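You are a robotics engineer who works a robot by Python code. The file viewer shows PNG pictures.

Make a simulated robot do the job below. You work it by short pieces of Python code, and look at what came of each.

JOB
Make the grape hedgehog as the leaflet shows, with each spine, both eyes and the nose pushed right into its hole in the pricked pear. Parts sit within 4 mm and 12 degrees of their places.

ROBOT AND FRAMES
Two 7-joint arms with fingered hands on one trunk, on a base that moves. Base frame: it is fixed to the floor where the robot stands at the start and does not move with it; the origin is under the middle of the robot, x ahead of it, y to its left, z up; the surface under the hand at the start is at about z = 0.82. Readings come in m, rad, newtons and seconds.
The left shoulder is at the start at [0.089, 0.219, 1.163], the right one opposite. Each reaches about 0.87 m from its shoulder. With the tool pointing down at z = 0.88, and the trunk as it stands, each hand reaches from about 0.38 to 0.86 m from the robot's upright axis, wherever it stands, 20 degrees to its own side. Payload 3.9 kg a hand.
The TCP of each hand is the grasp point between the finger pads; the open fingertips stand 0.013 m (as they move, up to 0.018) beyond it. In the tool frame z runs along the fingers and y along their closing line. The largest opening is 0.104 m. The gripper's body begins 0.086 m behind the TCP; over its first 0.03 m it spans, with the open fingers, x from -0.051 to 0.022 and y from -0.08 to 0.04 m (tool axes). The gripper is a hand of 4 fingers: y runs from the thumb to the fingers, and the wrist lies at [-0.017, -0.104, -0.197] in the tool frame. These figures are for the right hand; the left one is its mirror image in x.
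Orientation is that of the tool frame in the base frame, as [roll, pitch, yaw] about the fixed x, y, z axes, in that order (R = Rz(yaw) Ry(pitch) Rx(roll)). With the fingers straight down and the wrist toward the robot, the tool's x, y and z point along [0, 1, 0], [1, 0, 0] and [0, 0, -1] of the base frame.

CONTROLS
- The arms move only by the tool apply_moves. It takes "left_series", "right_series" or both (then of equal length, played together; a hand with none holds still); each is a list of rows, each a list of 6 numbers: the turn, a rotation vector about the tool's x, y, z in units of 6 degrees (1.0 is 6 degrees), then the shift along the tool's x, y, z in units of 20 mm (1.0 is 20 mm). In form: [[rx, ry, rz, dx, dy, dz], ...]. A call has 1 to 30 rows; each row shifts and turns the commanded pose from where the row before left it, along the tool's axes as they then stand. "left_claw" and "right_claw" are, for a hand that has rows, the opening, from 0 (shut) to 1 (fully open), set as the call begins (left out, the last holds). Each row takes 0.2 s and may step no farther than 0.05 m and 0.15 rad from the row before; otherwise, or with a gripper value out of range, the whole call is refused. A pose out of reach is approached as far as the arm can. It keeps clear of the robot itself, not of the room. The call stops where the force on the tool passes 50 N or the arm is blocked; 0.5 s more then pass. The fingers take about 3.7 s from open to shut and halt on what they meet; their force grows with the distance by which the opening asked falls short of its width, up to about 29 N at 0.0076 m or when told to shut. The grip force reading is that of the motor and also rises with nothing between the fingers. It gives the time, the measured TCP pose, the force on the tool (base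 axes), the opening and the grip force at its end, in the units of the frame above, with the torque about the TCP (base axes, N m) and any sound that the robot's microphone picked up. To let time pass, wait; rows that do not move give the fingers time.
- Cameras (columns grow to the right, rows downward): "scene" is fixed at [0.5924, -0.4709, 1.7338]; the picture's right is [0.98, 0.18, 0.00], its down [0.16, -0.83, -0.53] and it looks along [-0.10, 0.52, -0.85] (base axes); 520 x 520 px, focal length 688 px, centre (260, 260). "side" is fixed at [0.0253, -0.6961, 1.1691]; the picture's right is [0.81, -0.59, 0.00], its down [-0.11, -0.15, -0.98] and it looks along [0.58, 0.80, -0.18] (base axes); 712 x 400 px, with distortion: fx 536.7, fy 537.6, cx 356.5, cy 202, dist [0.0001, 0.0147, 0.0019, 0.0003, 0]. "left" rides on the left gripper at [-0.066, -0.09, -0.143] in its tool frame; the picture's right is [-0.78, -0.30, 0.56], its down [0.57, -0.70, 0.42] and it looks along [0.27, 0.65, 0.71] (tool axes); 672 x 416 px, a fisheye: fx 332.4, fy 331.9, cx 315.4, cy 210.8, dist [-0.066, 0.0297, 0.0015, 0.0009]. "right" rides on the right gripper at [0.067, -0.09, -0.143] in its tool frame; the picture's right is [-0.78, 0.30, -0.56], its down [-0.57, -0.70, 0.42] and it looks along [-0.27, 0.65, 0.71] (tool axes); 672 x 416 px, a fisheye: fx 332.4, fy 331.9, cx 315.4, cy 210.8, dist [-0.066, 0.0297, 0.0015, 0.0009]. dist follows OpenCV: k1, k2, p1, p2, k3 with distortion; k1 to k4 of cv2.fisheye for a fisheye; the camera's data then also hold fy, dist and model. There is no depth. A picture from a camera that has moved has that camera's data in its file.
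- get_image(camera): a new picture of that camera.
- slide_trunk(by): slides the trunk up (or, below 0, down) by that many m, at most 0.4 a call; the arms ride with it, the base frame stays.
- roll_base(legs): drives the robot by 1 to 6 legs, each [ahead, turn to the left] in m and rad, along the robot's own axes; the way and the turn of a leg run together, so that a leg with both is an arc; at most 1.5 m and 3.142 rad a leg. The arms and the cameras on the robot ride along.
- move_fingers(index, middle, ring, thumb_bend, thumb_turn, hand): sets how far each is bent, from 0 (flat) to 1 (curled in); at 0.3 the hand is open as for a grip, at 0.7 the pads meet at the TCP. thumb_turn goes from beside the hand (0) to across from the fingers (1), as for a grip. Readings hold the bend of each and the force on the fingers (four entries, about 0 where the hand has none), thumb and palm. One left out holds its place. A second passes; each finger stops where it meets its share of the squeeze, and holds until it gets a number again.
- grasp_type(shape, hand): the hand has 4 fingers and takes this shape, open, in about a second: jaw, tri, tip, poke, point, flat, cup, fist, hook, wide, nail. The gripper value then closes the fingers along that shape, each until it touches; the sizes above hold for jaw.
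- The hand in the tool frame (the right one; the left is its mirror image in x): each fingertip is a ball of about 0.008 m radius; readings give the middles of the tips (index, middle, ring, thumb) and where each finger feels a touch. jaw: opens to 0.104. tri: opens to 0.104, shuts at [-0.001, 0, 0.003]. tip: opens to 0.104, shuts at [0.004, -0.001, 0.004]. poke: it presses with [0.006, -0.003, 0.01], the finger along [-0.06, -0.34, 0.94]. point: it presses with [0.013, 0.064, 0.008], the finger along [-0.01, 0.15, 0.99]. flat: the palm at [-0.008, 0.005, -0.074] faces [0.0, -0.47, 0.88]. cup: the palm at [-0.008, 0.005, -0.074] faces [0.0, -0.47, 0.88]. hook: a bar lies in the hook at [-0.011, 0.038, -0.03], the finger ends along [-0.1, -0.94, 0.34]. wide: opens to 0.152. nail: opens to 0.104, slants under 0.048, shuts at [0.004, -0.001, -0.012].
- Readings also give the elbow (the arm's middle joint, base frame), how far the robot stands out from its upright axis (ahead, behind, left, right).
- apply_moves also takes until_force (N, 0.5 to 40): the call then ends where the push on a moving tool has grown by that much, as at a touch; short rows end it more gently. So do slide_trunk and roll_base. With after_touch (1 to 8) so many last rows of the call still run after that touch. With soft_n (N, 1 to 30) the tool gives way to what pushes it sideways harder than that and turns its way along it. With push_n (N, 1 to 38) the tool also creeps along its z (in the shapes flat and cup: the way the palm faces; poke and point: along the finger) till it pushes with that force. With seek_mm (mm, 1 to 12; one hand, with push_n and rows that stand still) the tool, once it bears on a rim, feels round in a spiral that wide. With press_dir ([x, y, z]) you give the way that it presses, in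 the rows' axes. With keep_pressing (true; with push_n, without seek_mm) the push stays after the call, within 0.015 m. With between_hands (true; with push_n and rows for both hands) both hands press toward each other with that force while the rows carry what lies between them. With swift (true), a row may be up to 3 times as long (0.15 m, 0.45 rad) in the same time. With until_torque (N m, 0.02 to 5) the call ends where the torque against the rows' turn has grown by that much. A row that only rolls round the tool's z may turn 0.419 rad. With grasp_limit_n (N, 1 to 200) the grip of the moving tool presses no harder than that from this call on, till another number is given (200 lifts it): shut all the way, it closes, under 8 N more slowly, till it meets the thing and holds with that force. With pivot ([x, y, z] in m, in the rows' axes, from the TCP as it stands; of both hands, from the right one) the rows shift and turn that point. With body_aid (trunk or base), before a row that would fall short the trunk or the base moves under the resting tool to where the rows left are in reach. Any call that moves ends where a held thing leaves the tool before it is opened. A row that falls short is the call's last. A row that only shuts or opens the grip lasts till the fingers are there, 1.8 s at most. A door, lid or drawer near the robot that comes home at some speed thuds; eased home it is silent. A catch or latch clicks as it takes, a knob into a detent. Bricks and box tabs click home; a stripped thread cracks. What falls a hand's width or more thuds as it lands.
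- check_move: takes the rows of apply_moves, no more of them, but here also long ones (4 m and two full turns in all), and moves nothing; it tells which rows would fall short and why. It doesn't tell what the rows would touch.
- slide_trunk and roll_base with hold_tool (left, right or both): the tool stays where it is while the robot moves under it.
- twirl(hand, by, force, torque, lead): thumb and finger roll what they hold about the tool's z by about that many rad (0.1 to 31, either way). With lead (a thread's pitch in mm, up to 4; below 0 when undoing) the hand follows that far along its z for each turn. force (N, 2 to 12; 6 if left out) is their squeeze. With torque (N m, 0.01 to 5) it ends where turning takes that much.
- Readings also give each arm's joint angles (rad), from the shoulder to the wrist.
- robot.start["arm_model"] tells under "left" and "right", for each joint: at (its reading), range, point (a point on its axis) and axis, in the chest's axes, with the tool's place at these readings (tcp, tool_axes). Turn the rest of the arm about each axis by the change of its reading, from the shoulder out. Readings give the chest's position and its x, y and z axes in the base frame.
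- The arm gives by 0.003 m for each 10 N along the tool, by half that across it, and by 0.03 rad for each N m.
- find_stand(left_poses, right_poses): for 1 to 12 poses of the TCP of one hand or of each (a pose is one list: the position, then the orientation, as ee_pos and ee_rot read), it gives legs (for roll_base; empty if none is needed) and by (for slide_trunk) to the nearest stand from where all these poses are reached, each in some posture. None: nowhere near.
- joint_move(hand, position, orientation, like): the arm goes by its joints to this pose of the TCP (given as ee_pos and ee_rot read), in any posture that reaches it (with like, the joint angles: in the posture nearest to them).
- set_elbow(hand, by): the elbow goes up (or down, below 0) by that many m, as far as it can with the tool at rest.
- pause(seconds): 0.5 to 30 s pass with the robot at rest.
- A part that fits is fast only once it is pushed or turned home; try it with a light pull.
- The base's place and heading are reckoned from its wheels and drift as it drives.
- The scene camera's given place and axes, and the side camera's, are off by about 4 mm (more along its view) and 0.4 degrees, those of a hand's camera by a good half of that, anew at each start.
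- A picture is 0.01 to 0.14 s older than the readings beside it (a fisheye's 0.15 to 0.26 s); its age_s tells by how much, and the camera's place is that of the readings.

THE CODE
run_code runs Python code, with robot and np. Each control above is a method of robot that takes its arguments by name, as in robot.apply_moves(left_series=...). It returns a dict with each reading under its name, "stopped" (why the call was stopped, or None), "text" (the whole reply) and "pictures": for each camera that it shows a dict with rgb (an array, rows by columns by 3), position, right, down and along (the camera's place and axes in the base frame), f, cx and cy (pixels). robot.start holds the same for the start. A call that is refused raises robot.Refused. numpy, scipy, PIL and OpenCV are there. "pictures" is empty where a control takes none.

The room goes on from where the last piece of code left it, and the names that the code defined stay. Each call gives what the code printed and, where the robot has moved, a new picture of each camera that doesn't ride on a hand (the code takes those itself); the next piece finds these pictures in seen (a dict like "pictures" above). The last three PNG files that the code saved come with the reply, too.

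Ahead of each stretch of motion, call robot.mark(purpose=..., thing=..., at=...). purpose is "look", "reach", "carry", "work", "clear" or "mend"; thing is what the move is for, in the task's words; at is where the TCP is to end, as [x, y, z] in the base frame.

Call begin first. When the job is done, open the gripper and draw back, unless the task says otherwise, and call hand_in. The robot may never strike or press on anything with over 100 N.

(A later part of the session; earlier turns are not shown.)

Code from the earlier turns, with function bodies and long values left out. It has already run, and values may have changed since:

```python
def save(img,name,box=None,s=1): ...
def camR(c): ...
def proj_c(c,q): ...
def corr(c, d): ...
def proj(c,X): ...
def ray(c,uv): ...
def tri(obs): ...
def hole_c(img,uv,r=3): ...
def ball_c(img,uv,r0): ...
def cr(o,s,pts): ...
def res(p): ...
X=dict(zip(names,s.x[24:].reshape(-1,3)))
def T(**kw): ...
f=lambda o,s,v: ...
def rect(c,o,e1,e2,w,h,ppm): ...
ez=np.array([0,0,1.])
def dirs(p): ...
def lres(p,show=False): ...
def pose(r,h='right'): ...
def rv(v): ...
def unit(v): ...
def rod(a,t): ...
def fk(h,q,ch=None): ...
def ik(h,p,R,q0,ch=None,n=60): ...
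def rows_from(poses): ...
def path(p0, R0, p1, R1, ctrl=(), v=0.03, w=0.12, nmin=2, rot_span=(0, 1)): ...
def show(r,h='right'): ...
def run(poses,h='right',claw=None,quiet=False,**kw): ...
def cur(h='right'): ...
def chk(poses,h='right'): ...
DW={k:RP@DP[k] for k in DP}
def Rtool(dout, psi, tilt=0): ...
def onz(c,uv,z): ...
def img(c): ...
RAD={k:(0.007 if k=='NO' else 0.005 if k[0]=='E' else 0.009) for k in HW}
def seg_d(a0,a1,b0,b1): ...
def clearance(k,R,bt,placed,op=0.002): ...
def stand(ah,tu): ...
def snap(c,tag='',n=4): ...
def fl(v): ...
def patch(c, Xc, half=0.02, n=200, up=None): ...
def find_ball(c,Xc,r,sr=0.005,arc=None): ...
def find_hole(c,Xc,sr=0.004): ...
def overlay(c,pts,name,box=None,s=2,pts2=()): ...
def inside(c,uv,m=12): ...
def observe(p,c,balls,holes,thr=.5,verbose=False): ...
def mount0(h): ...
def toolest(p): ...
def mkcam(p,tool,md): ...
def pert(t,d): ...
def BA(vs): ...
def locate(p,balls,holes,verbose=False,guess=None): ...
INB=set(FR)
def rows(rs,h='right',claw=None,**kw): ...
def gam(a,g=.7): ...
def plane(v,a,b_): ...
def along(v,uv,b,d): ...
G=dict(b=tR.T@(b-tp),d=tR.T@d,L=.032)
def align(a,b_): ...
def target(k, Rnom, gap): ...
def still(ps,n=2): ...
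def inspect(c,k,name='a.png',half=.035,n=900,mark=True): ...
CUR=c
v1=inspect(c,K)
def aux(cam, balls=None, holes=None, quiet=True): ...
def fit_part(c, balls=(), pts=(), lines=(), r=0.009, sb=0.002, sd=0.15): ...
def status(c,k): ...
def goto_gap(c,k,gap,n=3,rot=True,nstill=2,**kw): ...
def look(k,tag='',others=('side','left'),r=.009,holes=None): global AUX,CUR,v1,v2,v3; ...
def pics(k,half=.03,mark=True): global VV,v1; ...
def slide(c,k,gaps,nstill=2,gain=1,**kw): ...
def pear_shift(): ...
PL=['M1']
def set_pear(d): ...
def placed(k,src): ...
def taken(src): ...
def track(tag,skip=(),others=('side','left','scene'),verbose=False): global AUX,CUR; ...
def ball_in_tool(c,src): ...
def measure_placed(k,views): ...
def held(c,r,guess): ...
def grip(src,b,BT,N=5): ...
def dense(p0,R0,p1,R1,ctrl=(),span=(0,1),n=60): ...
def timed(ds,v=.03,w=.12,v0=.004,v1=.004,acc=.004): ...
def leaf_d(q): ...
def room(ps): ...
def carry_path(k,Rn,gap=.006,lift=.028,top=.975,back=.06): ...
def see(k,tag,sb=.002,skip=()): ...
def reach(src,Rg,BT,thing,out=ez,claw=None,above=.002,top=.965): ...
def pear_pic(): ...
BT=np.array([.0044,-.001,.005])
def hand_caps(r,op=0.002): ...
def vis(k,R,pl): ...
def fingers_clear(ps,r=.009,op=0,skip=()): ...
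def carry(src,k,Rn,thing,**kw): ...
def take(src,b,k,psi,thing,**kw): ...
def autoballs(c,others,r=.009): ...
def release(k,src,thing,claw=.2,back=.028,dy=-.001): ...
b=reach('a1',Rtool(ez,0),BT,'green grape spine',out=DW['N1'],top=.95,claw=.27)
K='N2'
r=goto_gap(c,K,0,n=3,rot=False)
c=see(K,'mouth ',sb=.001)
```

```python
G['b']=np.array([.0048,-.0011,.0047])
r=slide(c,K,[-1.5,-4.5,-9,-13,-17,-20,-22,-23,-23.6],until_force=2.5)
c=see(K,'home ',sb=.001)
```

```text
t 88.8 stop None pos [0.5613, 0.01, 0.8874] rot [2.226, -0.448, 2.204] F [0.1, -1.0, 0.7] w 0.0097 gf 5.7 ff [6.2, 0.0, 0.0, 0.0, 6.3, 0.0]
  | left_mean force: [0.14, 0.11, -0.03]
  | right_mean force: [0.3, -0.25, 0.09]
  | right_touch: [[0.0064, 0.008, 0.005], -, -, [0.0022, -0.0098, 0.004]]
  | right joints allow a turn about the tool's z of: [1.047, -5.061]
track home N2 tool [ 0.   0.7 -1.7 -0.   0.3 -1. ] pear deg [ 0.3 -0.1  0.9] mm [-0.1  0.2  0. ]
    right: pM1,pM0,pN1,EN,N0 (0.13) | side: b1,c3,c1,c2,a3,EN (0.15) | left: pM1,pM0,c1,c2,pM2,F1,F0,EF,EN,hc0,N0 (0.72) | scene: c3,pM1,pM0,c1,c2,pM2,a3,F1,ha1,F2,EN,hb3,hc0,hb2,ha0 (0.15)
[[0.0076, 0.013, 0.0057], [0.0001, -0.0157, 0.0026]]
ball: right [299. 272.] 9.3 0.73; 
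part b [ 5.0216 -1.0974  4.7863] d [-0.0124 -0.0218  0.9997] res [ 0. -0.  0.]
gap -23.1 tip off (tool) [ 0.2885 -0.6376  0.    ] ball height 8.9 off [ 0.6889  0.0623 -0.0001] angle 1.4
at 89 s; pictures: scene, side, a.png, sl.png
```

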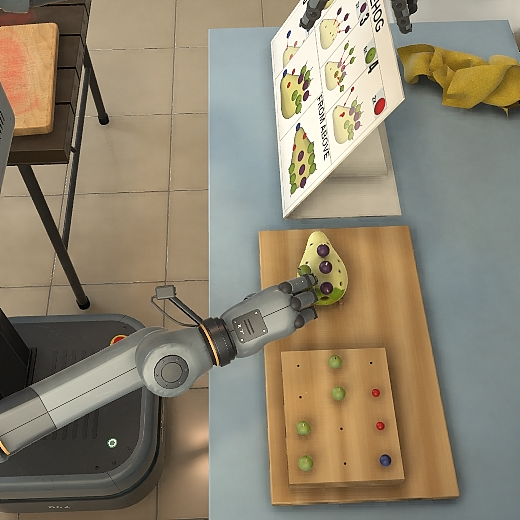

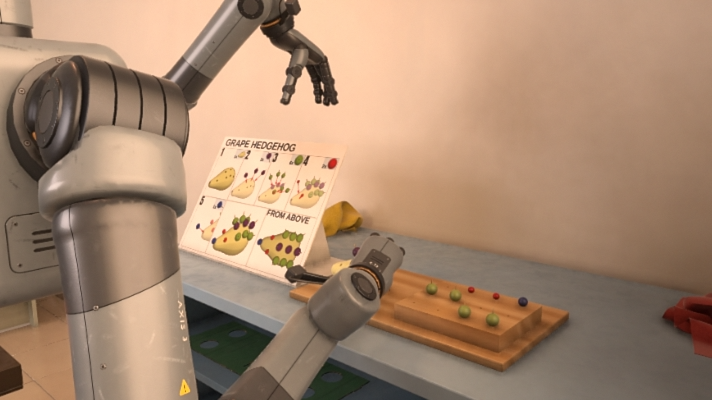

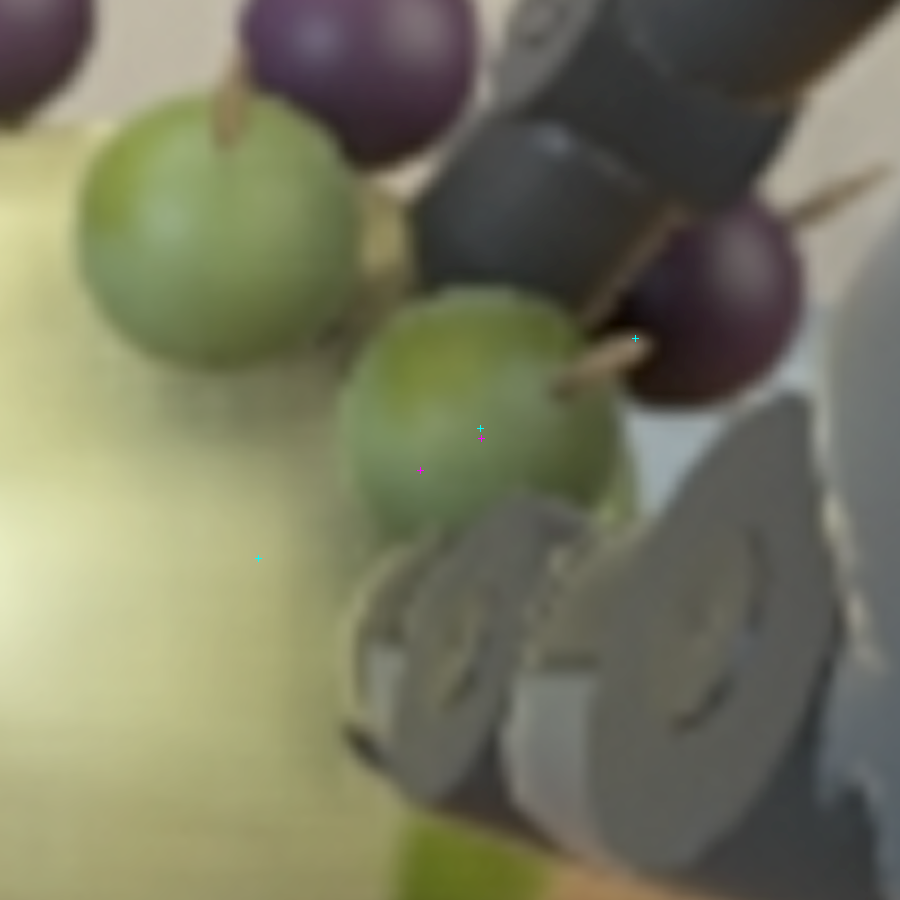

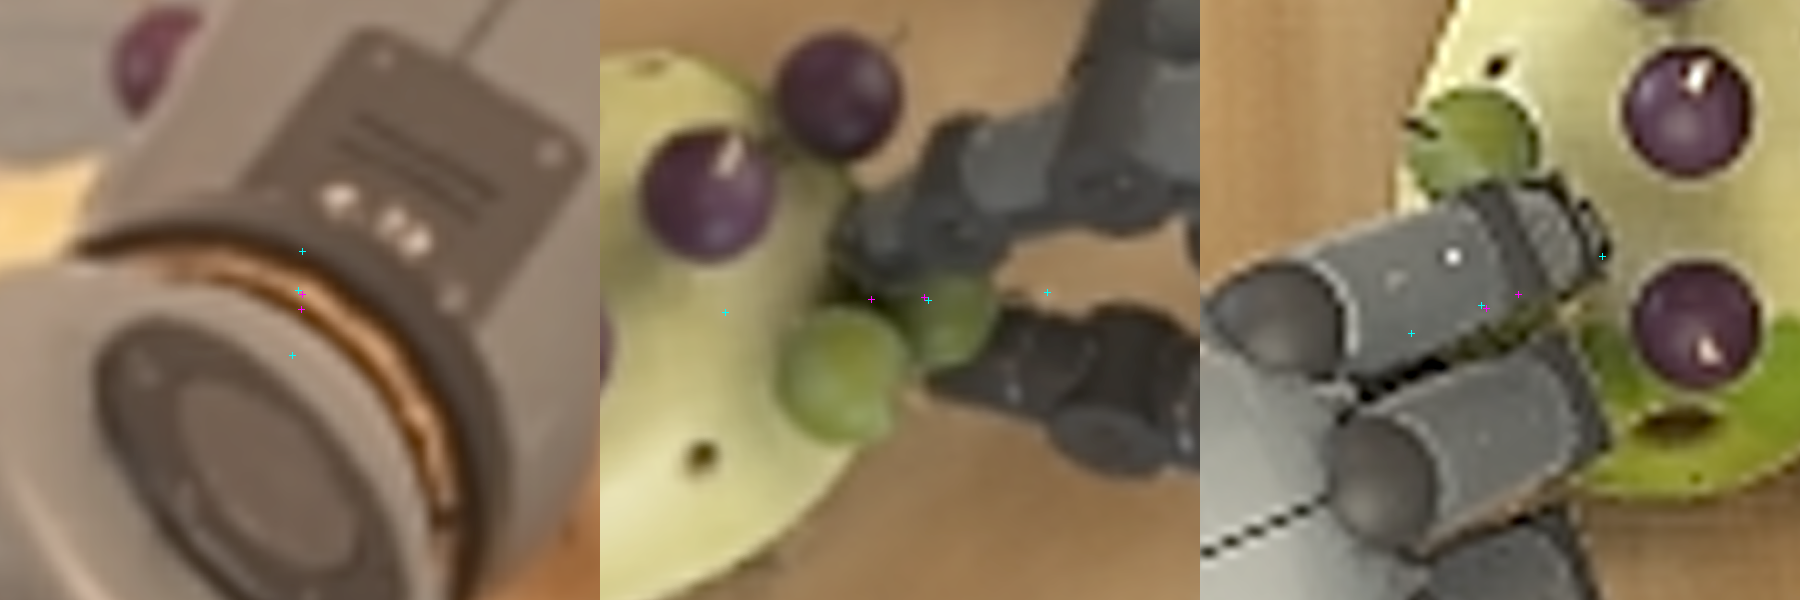

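```python
release('N2','a1','green grape spine')
b=reach('a2',Rtool(ez,-15),BT,'green grape spine',out=DW['N2'],top=.94,claw=.28)
measure_placed('N2',AUX+[CUR])
```

```text
release clearance 5.1
t 91.1 stop None pos [0.5472, -0.0076, 0.9027] rot [2.227, -0.449, 2.204] F [0.0, -0.3, -0.1] w 0.0211 gf 0.1 ff [0.1, 0.1, 0.0, 0.0, 0.0, 0.1]
  | right joints allow a turn about the tool's z of: [1.222, -5.061]
[[0.0082, 0.0185, 0.0039], [-0.0106, -0.0037, -0.0453], [-0.0303, -0.0072, -0.0538], [0.0005, -0.0203, 0.0025]]
18 leaflet 171 left hand 295 board 30 every row is in reach
t 94.9 stop None pos [0.5931, -0.1849, 0.8752] rot [-3.14, -0.001, 1.539] F [-0.2, 0.4, -0.2] w 0.0283 gf 0.0 ff [0.0, 0.0, 0.1, 0.0, 0.1, 0.0]
  | left_mean force: [0.53, 0.22, -0.13]
  | right_mean force: [0.28, -0.24, -0.03]
  | right joints allow a turn about the tool's z of: [1.745, -4.014]
elbow [0.2529, -0.4591, 1.1005] [0.237, 1.41, -0.56, 2.265, 0.62, -1.171, 1.279]
track at a2 tool [ 0.6  0.8  0.9 -1.5 -0.1  0.2] pear deg [0.1 0.  0.8] mm [-0.3  0.2 -0.2]
    right: b1,c1,c2,pM2,b0,ha1,ha0,hb2,hc0 (0.18) | side: c3,EN (0.11) | left: pM1,pM0,c1,pN1,c2,pM2,F1,ha0,F0,EF,hc0,EN,N0 (0.71) | scene: c3,pM1,pM0,c1,pN1,c2,pM2,F1,ha0,F2,hb3,hc0,EN (0.12)
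ball in tool [ 3.51 -2.57  7.43] map [ 4.08 -2.05  7.36] 0.68
N2 not enough views
at 95 s; pictures: scene, side, a.png, pear.png
```

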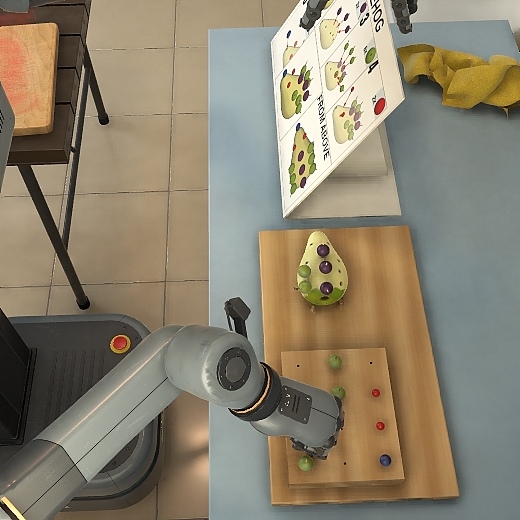

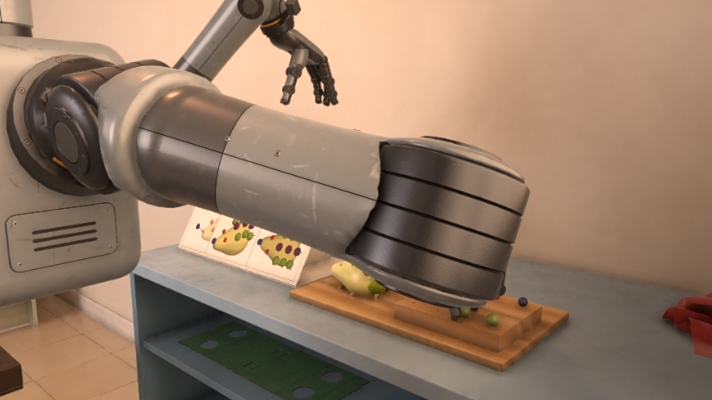

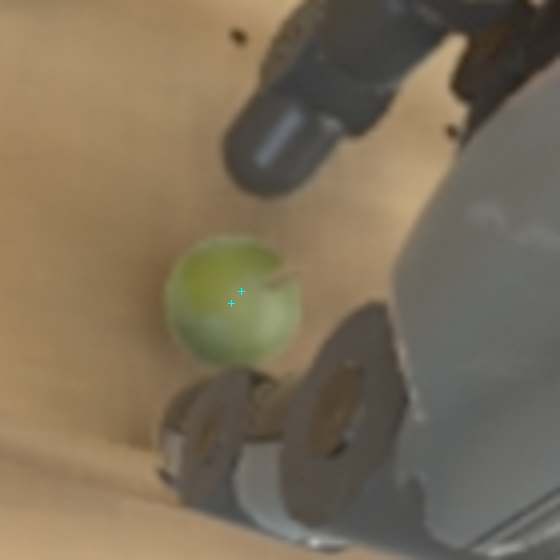

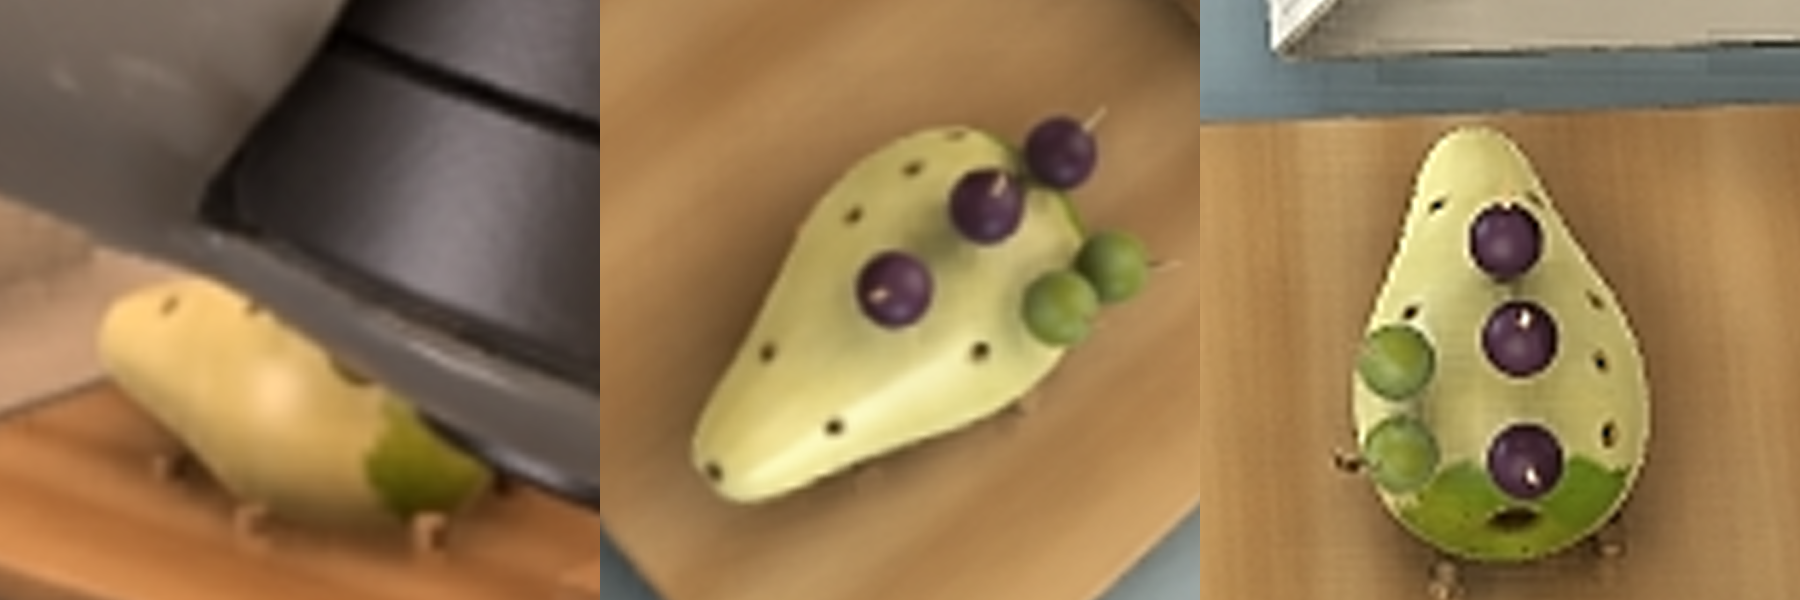

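```python
K='N0'
G.update(b=BT.copy(),d=np.array([0,0,1.]))
print([(psi,round(1000*fingers_clear([target(K,Rtool(DW[K],psi),-.023)],.009,.004),1)) for psi in(-40,-35,-30,-25,-20,30,35,40)])
c=take('a2',b,K,-29,'green grape spine',top=.96,back=.045)
```

```text
[(-40, np.float64(4.4)), (-35, np.float64(5.8)), (-30, np.float64(5.4)), (-25, np.float64(4.0)), (-20, np.float64(2.7)), (30, np.float64(0.8)), (35, np.float64(1.7)), (40, np.float64(0.3))]
t 96.4 stop None pos [0.5894, -0.1852, 0.8734] rot [-3.14, -0.001, 1.539] F [1.5, -0.4, -0.4] w 0.013 gf 4.5 ff [5.3, 0.0, 0.1, 0.0, 4.7, 0.0]
  | left_mean force: [0.03, -0.01, 0.16]
  | right_mean force: [-0.21, -0.05, -0.15]
  | right_touch: [[0.0073, 0.0089, 0.0041], -, -, [0.0007, -0.0077, 0.0031]]
  | right joints allow a turn about the tool's z of: [1.745, -4.014]
track grip a2 tool [ 0.9 -0.4  1.3 -0.3  0.2 -0.4] pear deg [0.1 0.1 0.8] mm [-0.2  0.2 -0.2]
    right: b1,c1,c2,pM2,b0,ha1,ha0,hb2,hc0 (0.15)
held px [302.1475 269.7932] b [4.15 0.66 3.86] 0.8 tips [[0.0079, 0.0152, 0.0041], [-0.0016, -0.0147, 0.0028]]
19 leaflet 100 left hand 188 board 27 pick to others 2 every row is in reach
fingers clear 24.8
Traceback (most recent call last):
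  File "code55", line 5, in <module>
    c=take('a2',b,K,-29,'green grape spine',top=.96,back=.045)
  File "code46", line 22, in take
    return carry(src,k,Rtool(DW[k],psi),thing,**kw)
  File "code46", line 15, in carry
    INB.discard(src);ps,ok=carry_path(k,Rn,**kw);m=fingers_clear(ps,RAD[k]);print('fingers clear',round(m*1000,1));assert ok and m>.002
                                                                                                                          ^^^^^^^^^^^^^
AssertionError
at 96 s; pictures: scene, side
```

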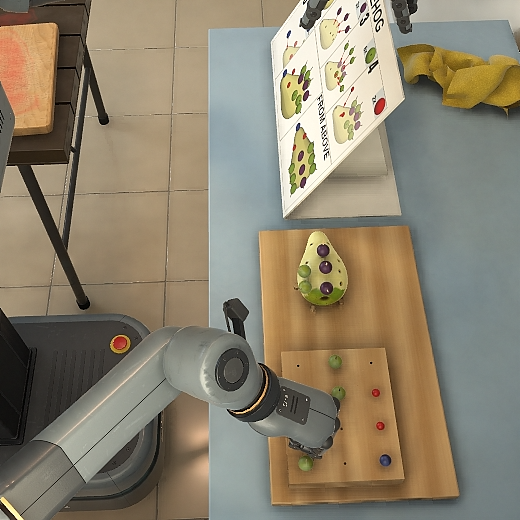

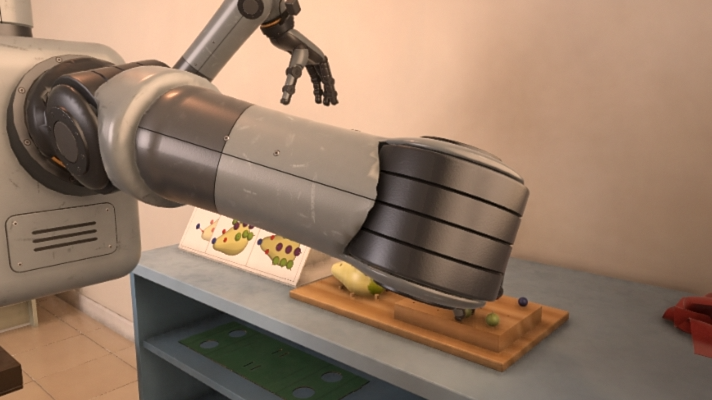

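```python
def carry(src,k,Rn,thing,top=.96,back=.045,**kw):
    INB.discard(src)
    for i in range(4):
        ps,ok=carry_path(k,Rn,top=top+.012*i,back=back+.012*i,**kw);m=fingers_clear(ps,RAD[k]);print('fingers clear',round(m*1000,1))
        if ok and m>.002 and PM[0]>.007: break
    else: raise Exception('no path')
    robot.mark(purpose='carry',thing=thing,at=fl(target(k,Rn,RAD[k]-G['L'])[0]));r=run(still(ps));taken(src);print('elbow',r['right_elbow'],r['right_joint angles'])
    return see(k,'pre ')
PM=[0]
def carry_path(k,Rn,gap=.006,lift=.028,top=.975,back=.06):
    tp,tR=CUR['T'];p1,R1=target(k,Rn,gap);pl=tp+ez*lift
    ds=dense(pl,tR,p1,R1,[np.r_[pl[:2],top],p1+DW[k]*back+ez*.01],span=(.12,.9));ps=timed(dense(tp,tR,pl,tR,n=10)+ds[1:])
    m=1
    for p,R in ds:
        b=p+R@G['b'];t=b+R@G['d']*G['L']
        for j in PL: m=min(m,seg_d(b,t,X['p'+j],X['p'+j])-RAD[j],seg_d(b,t,X['p'+j],X['p'+j]+DW[j]*.018))
        for j in INB: m=min(m,seg_d(b,t,X[j],X[j]+ez*.018)-.002)
    t=chk(ps);print(len(ps),room(ps)[0],f'pick to others {m*1000:.0f}',t.split('\nright fingertips')[0]);PM[0]=m
    return ps,t.startswith('every row') and room(ps)[1]>.003 and m>.003
c=carry('a2',K,Rtool(DW[K],-32),'green grape spine',top=.975,back=.06)
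```

```text
19 leaflet 99 left hand 180 board 27 pick to others 8 every row is in reach
fingers clear 24.4
t 100.7 stop None pos [0.5256, 0.0619, 0.9154] rot [2.358, -0.134, 1.159] F [-0.1, 0.6, 0.0] w 0.0112 gf 5.6 ff [5.1, 0.0, 0.0, 0.0, 5.2, 0.1]
  | left_mean force: [-0.02, 0.03, 0.25]
  | right_mean force: [-0.01, -0.41, -0.29]
  | right_touch: [[0.0067, 0.0089, 0.0046], -, -, [0.0019, -0.0083, 0.0044]]
  | right joints allow a turn about the tool's z of: [0.524, -6.109]
elbow [0.2692, -0.2056, 0.8928] [0.405, 0.243, -1.093, 1.792, -1.002, -1.883, 1.59]
track pre N0 tool [ 0.2  0.4 -0.6  0.1  0.3 -1. ] pear deg [0.1 0.1 0.8] mm [-0.1  0.1  0. ]
    right: pM1,pM0,EN (0.18) | side: b1,c3,pM1,pM0,c1,c2,pM2,a3,b0,EN (0.12) | left: pM1,pM0,c1,c2,pM2,F1,F0,EF,EN,hc0,ha0 (0.76) | scene: c3,pM1,pM0,c1,pN1,c2,pM2,a3,F1,ha1,F2,EN,ha2,hb3,hc0,hb2,ha0 (0.15)
[[0.0077, 0.0152, 0.0046], [0.0, -0.0155, 0.0029]]
ball: right [299.5 268.3] 8.56 0.66; side [0.8 0.2] 0.54; left [-0.2 -0.9] 0.51; 
part b [5.3464 1.3362 5.1809] d [0. 0. 1.] res [ 0.1 -0.2  0.6 -0.7  0.4 -0.2 -1.8  1.6 -0.5]
gap 4.9 tip off (tool) [1.0964 1.1386 0.0009] ball height 36.9 off [1.1234 1.0877 0.0008] angle 0.1
at 101 s; pictures: scene, side, a.png, sl.png
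```

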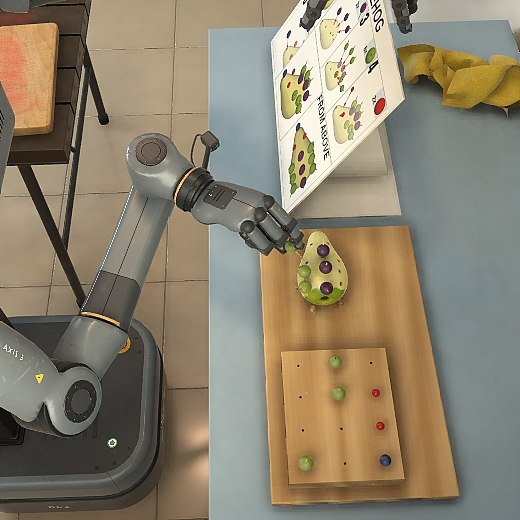

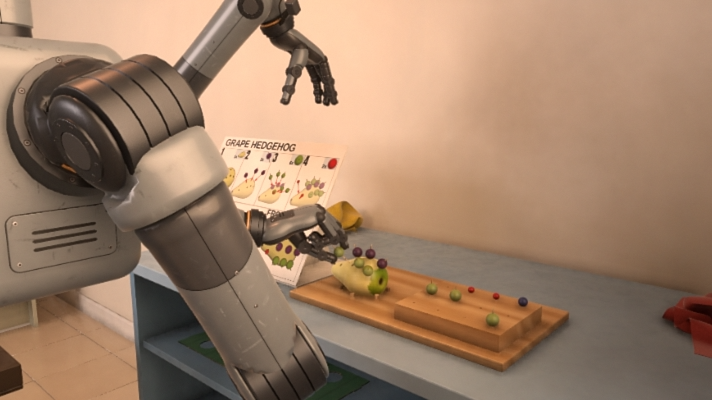

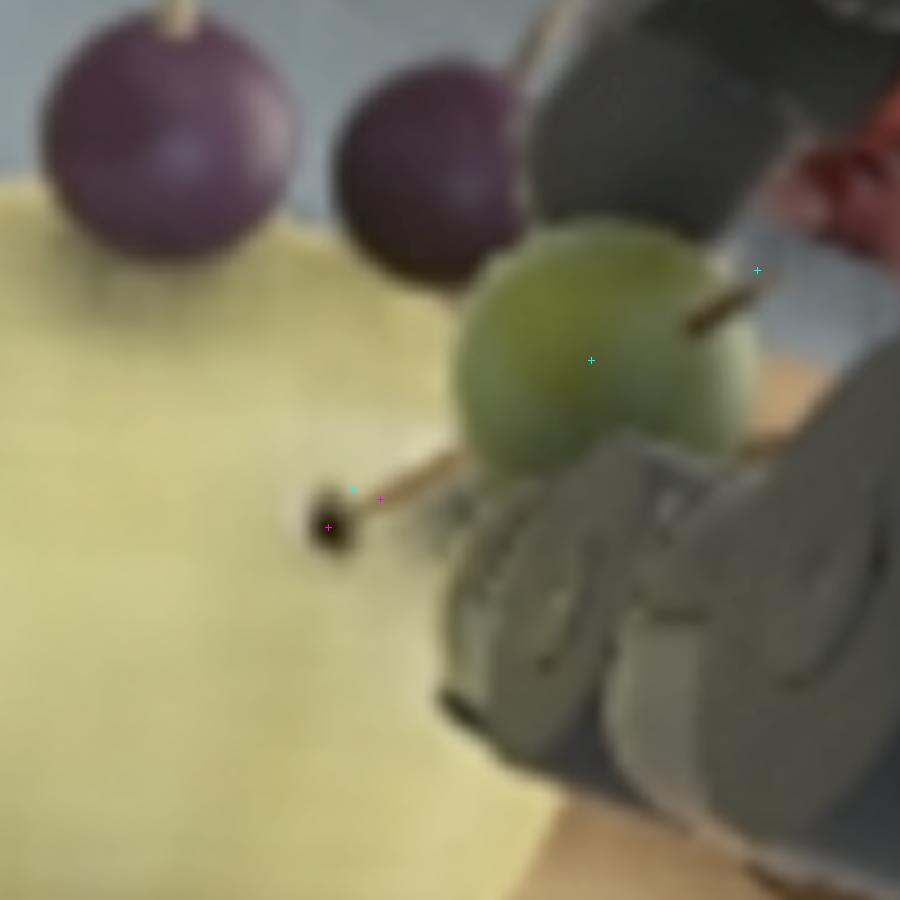

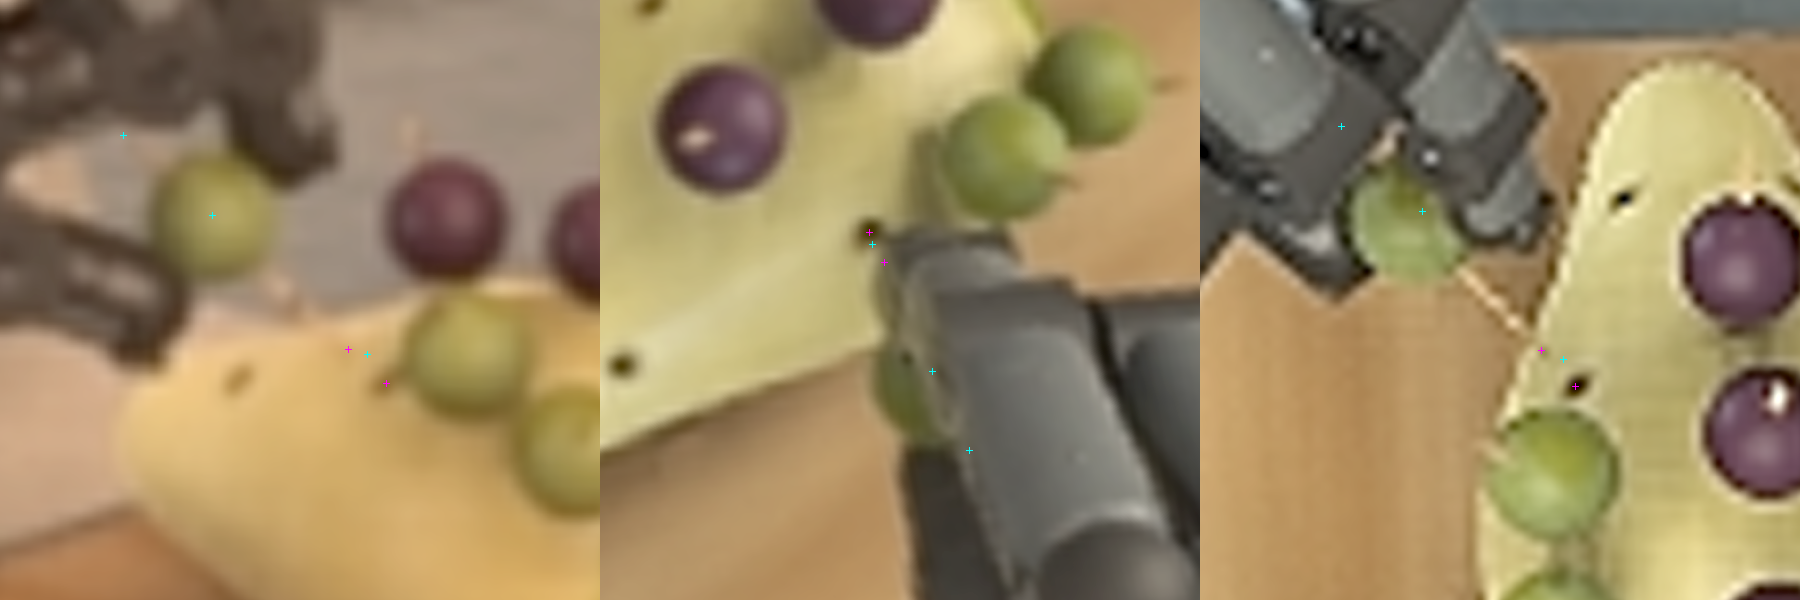

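```python
G['b']=np.array([.0042,.0007,.0039])
fit_part(c,[(v1,(606,369),.25),(VV[0],(213,216),.6),(VV[2],(213,217),.6)],[],[(v1,(370,509),.3),(v1,(445,467),.3),(v1,(703,321),.4),(v1,(745,298),.4),(VV[0],(287,294),.6),(VV[2],(315,322),.4)],sb=.001,sd=.05);status(c,K)
def see(k,tag,sb=.002,skip=(),fit=True):
    c=track(tag+k,skip=[k,*skip]);print(c['tips'][[0,3]].tolist());bs=autoballs(c,AUX,RAD[k])
    if fit: fit_part(c,bs,sb=sb)
    status(c,k);pics(k);return c
robot.mark(purpose='work',thing='green grape spine',at=fl(target(K,c['T'][1],-.0225)[0]))
r=goto_gap(c,K,0,n=3,rot=False);c=see(K,'mouth ',fit=False);print(r['right_joint angles'])
```

```text
part b [4.1326 1.0217 4.7112] d [ 0.0008 -0.0341  0.9994] res [-0.  -0.4  0.9  0.2 -0.4 -0.8 -0.4  0.2  0.1 -0.3 -0.4 -0.3 -0.4  0.3 -0.5]
gap 5.3 tip off (tool) [-0.0915 -0.2676 -0.0003] ball height 37.3 off [-0.0901  0.7725  0.0013] angle 1.9
t 101.7 stop None pos [0.53, 0.0599, 0.9119] rot [2.358, -0.134, 1.159] F [0.6, 0.6, 0.2] w 0.0116 gf 5.1 ff [5.0, 0.0, 0.1, 0.1, 5.1, 0.1]
  | left_mean force: [-0.2, 0.47, -0.47]
  | right_mean force: [-0.17, -0.03, -0.55]
  | right_touch: [[0.0073, 0.0092, 0.0036], -, -, [0.002, -0.0085, 0.0036]]
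  | right joints allow a turn about the tool's z of: [0.524, -6.109]
track mouth N0 tool [ 0.3  0.6 -0.   0.4  0.2 -1. ] pear deg [0.1 0.  0.8] mm [-0.1  0.1  0. ]
    right: pM0,EN (0.13) | side: b1,c3,pM1,pM0,c1,c2,pM2,a3,b0,EN (0.11) | left: pM1,pM0,c1,pN1,c2,pM2,F1,F0,EF,EN,hc0,ha0 (0.78) | scene: c3,pM1,pM0,c1,pN1,c2,pM2,a3,F1,ha1,F2,EN,ha2,hb3,hc0,hb2,ha0 (0.16)
[[0.0077, 0.0152, 0.0046], [0.0, -0.0155, 0.0029]]
ball: right [301.  268.7] 8.91 0.56; side [-0.2  0. ] 0.7; 
gap -0.5 tip off (tool) [-0.1326  0.8518  0.0002] ball height 31.5 off [-0.1672  1.9355  0.0004] angle 1.9
[0.36, 0.215, -1.051, 1.775, -1.051, -1.829, 1.573]
at 102 s; pictures: scene, side, a.png, sl.png
```

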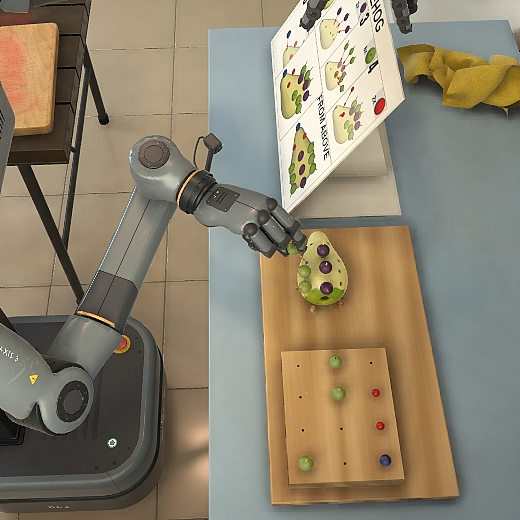

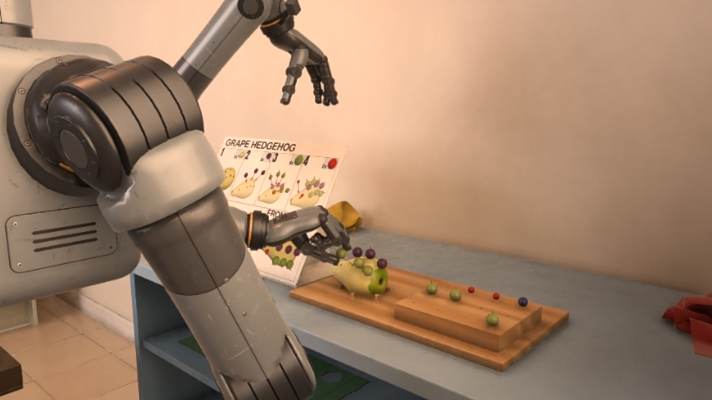

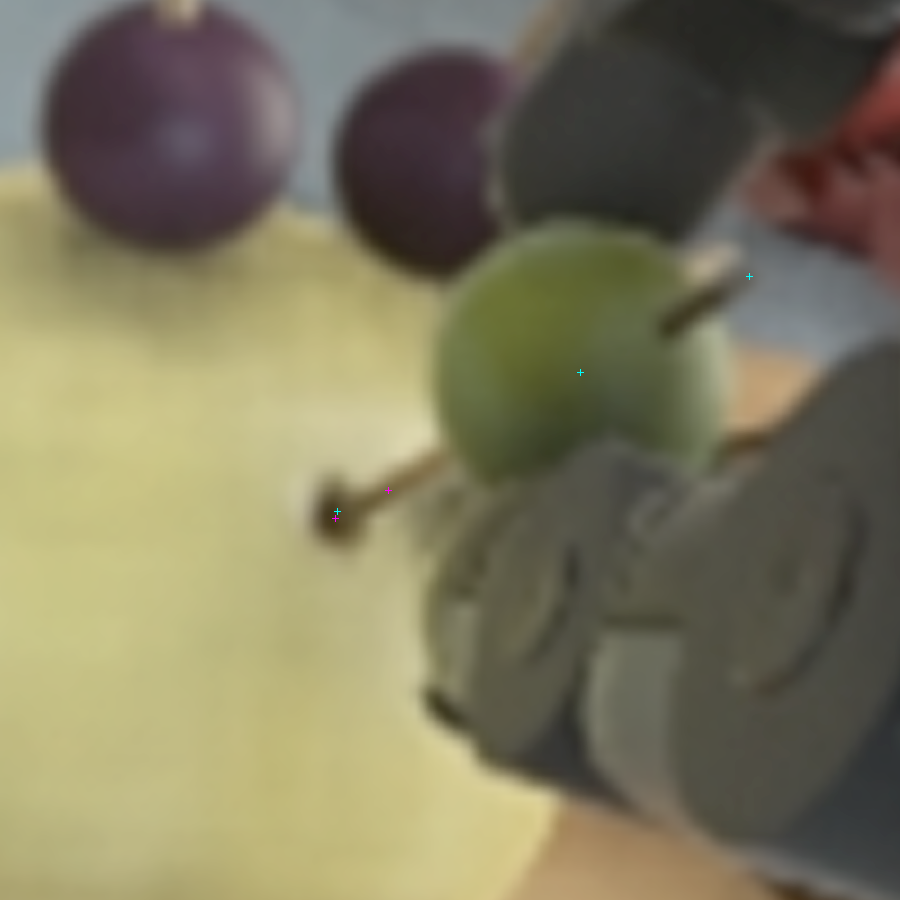

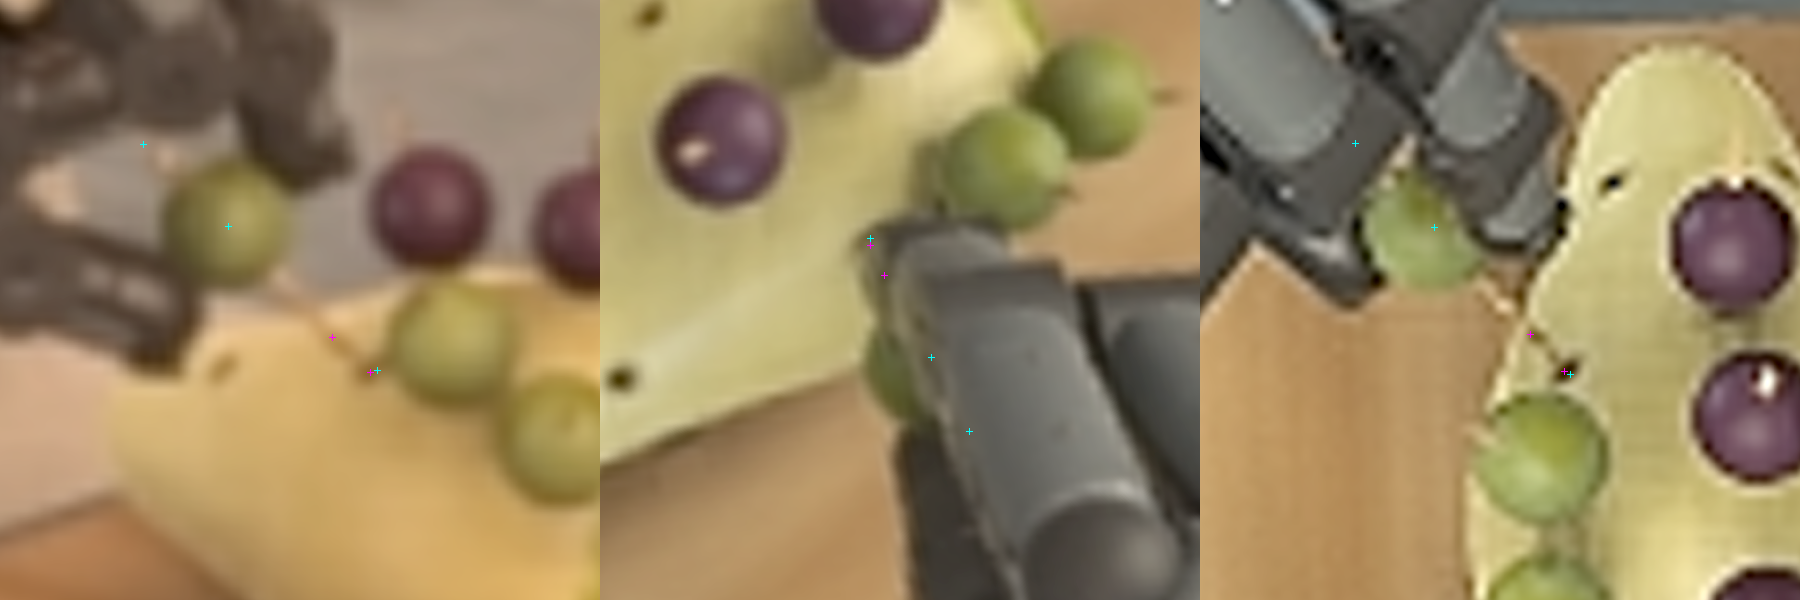

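```python
def slide(c,k,gaps,nstill=2,gain=1,**kw):
    tp,tR=c['T'];g0=(tp+tR@(G['b']+G['d']*G['L'])-X[k])@DW[k];ps=[(tp,tR)]
    for x in gaps:
        t=tp+tR@(G['b']+G['d']*(G['L']+min(x,0)/1000*.7))-X[k];off=t-(t@DW[k])*DW[k]
        ps.append((tp-gain*off+DW[k]*(x/1000-g0),tR))
    return run(still(ps,nstill),**kw)
r=slide(c,K,[-2,-5,-9,-13,-17,-20,-22,-23,-23.7],until_force=2.5,gain=.8)
c=see(K,'home ',fit=False)
```

```text
t 104.1 stop None pos [0.5459, 0.0577, 0.8941] rot [2.358, -0.135, 1.159] F [0.9, -0.4, 1.7] w 0.0117 gf 5.3 ff [5.9, 0.0, 0.0, 0.1, 4.4, 0.0]
  | left_mean force: [-0.3, 0.16, -0.04]
  | right_mean force: [0.15, -0.53, 1.91]
  | right_touch: [[0.0066, 0.0088, 0.0046], -, -, [0.0009, -0.0076, 0.004]]
  | right joints allow a turn about the tool's z of: [0.698, -6.109]
track home N0 tool [-0.2 -0.1 -0.1 -0.5  0.2 -1. ] pear deg [-0.2  0.2  0.3] mm [-0.9 -0.5 -0.4]
    right: pM0,EN (0.07) | side: b1,c3,pM1,c1,c2,pM2,a3,b0 (0.11) | left: pM0,c1,c2,pM2,b0,F1,F0,EF,EN,hc0,ha0 (0.74) | scene: c3,pM1,pM0,c1,c2,pM2,a3,F1,ha1,F2,ha2,hb3,hc0,hb2,ha0 (0.15)
[[0.0077, 0.0152, 0.0046], [0.0, -0.0155, 0.0029]]
ball: right [303.  269.6] 9.15 0.85; 
gap -23.6 tip off (tool) [ 0.1969 -0.2143  0.0001] ball height 8.4 off [-0.0687  0.6742  0.0038] angle 1.7
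at 104 s; pictures: scene, side, a.png, sl.png
```

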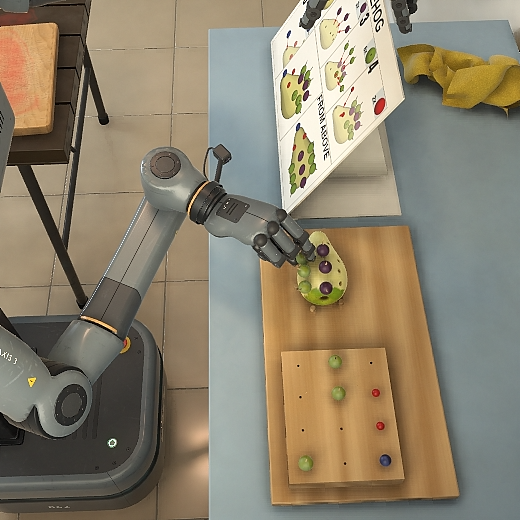

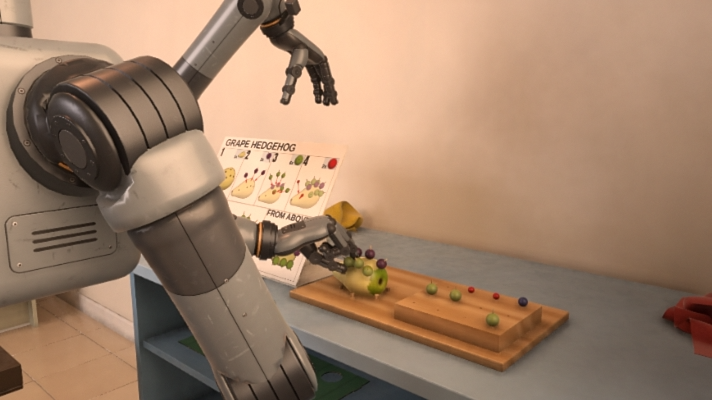

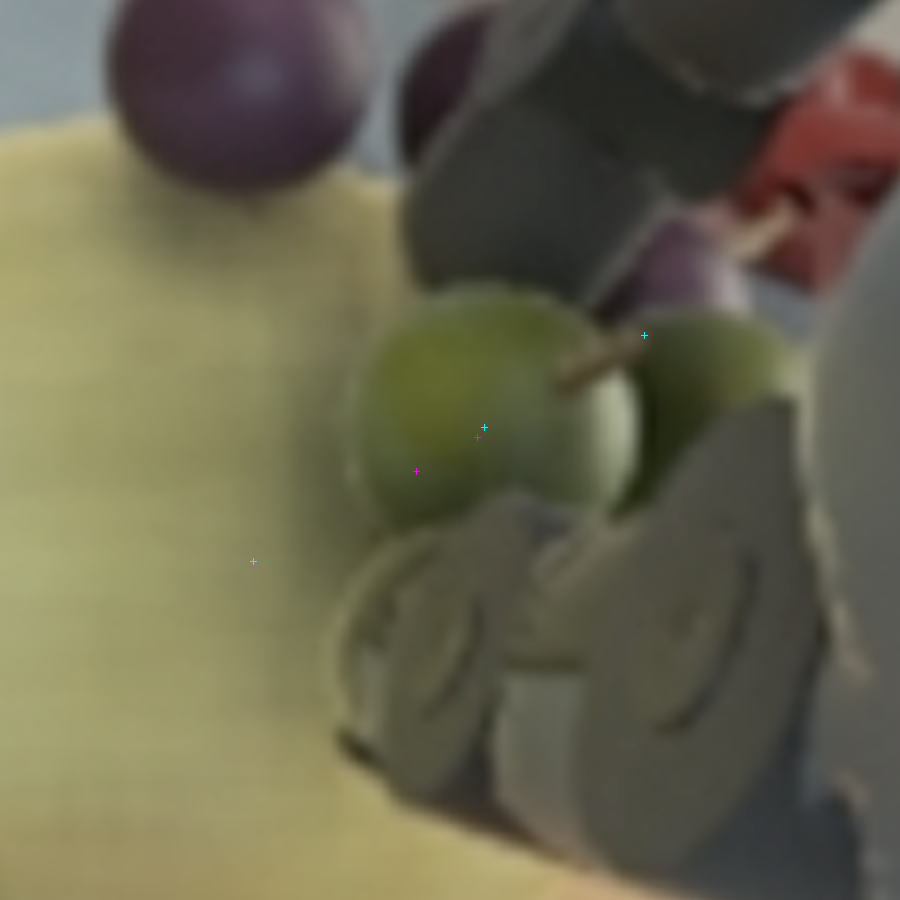

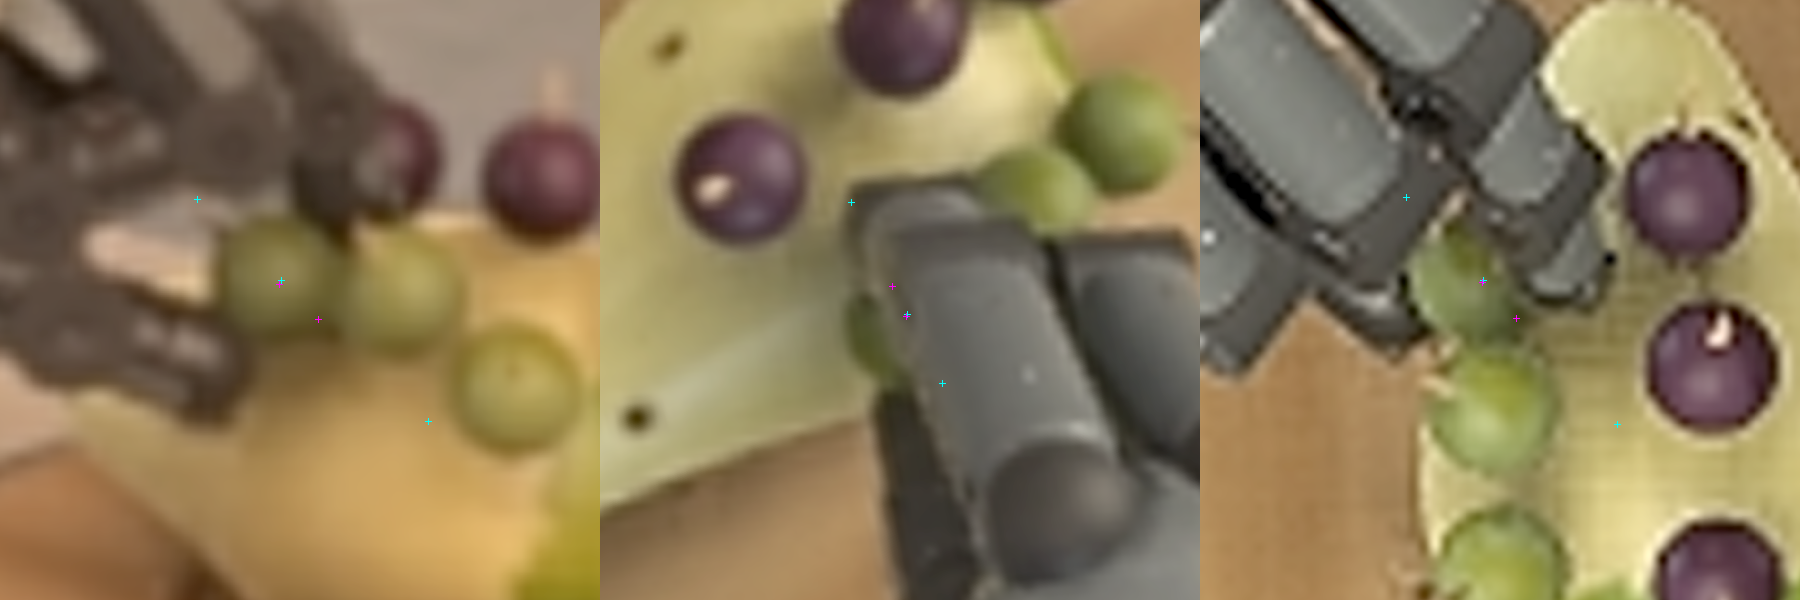

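```python
def reach(src,Rg,BT,thing,out=ez,claw=None,above=.002,top=.95):
    tp,tR=CUR['T'];pg=X[src]-Rg@BT;p1=pg+ez*above;p2=p1+ez*.018
    for i in range(5):
        ds=dense(tp,tR,p2,Rg,[tp+out*.02+ez*max(0,top-tp[2]-.01),np.r_[p1[:2],top]],span=(.1,.9))
        m=fingers_clear(ds[::2],.009,.009)
        if m>.009: break
        top+=.012
    ps=timed(ds+dense(p2,Rg,p1,Rg,n=5)[1:],v0=.008)
    t=chk(ps);print(len(ps),room(ps)[0],'fingers',round(m*1000),t.split('\nright fingertips')[0]);assert t.startswith('every row') and room(ps)[1]>.002 and m>.004
    robot.mark(purpose='reach',thing=thing,at=fl(pg));r=run(still(ps),claw=claw);print('elbow',r['right_elbow'],r['right_joint angles'])
    c=track('at '+src,skip=[src]);b=ball_in_tool(c,src);tp,tR=c['T']
    overlay(dict(c,rgb=gam(c['rgb'])),proj(c,np.array([X[src],tp+tR@BT])),'a.png',(240,200,380,340),4);pear_pic();return b
release('N0','a2','green grape spine',dy=.0005)
b=reach('b0',Rtool(ez,20),BT,'green grape spine',out=DW['N0'],top=.95,claw=.28)
for k in ['N0','N1','N2']: measure_placed(k,AUX+[CUR])
```

```text
release clearance 5.4
t 106.5 stop None pos [0.5257, 0.0601, 0.914] rot [2.36, -0.134, 1.159] F [1.2, -0.8, 0.0] w 0.0187 gf 0.0 ff [0.1, 0.1, 0.0, 0.0, 0.0, 0.1]
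  | right joints allow a turn about the tool's z of: [0.524, -6.109]
[[0.0075, 0.0177, 0.0052], [-0.0111, -0.003, -0.0454], [-0.0293, -0.0072, -0.0542], [-0.0001, -0.0188, 0.0028]]
20 leaflet 98 left hand 185 board 30 fingers 13 every row is in reach
t 110.7 stop None pos [0.6209, -0.0837, 0.8756] rot [-3.141, -0.001, 2.145] F [-0.3, 1.1, -0.7] w 0.024 gf 0.0 ff [0.1, 0.0, 0.0, 0.0, 0.0, 0.0]
  | left_mean force: [0.44, 0.05, 0.13]
  | right_mean force: [-0.27, 0.05, -0.33]
  | right joints allow a turn about the tool's z of: [1.745, -3.491]
elbow [0.2723, -0.3324, 0.9312] [0.283, 0.637, -0.264, 2.042, 0.618, -1.401, 0.244]
  drop hc0 [ 1.9 -1. ]track at b0 tool [-0.2 -0.1  0.9  0.  -0.2 -1. ] pear deg [0.2 0.2 0.2] mm [-0.7  0.  -0.2]
    right: c3,pM1,pM0,pN1,c2,pM2,ha1,ha0,hb2 (0.13) | side: c3,c1,c2,a3,EN (0.10) | left: pM1,pM0,pN1,pM2,F1,ha0,F0,EF,EN (0.75) | scene: c3,pM1,pM0,c1,c2,pM2,a3,F1,ha1,F2,hb2,ha2,hb3,EN (0.14)
ball in tool [ 4.71 -1.33  6.74] map [ 4.19 -1.37  6.56] 0.88
N0 ['side', 'left', 'right'] height 9.8 lateral [ 0.8 -0.5 -0.1] res [-0.1  0.1  0.1  0.1  0.1 -0. ]
N1 ['left', 'scene', 'right'] height 9.8 lateral [ 0.1 -0.8 -0.6] res [-0.1  0.2 -0.2  0.1  0.2 -0. ]
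N2 ['left', 'scene', 'right'] height 9.2 lateral [ 0.6 -0.1 -0.8] res [-0.   0.  -0.   0.2 -0.  -0.1]
at 111 s; pictures: scene, side, a.png, pear.png
```

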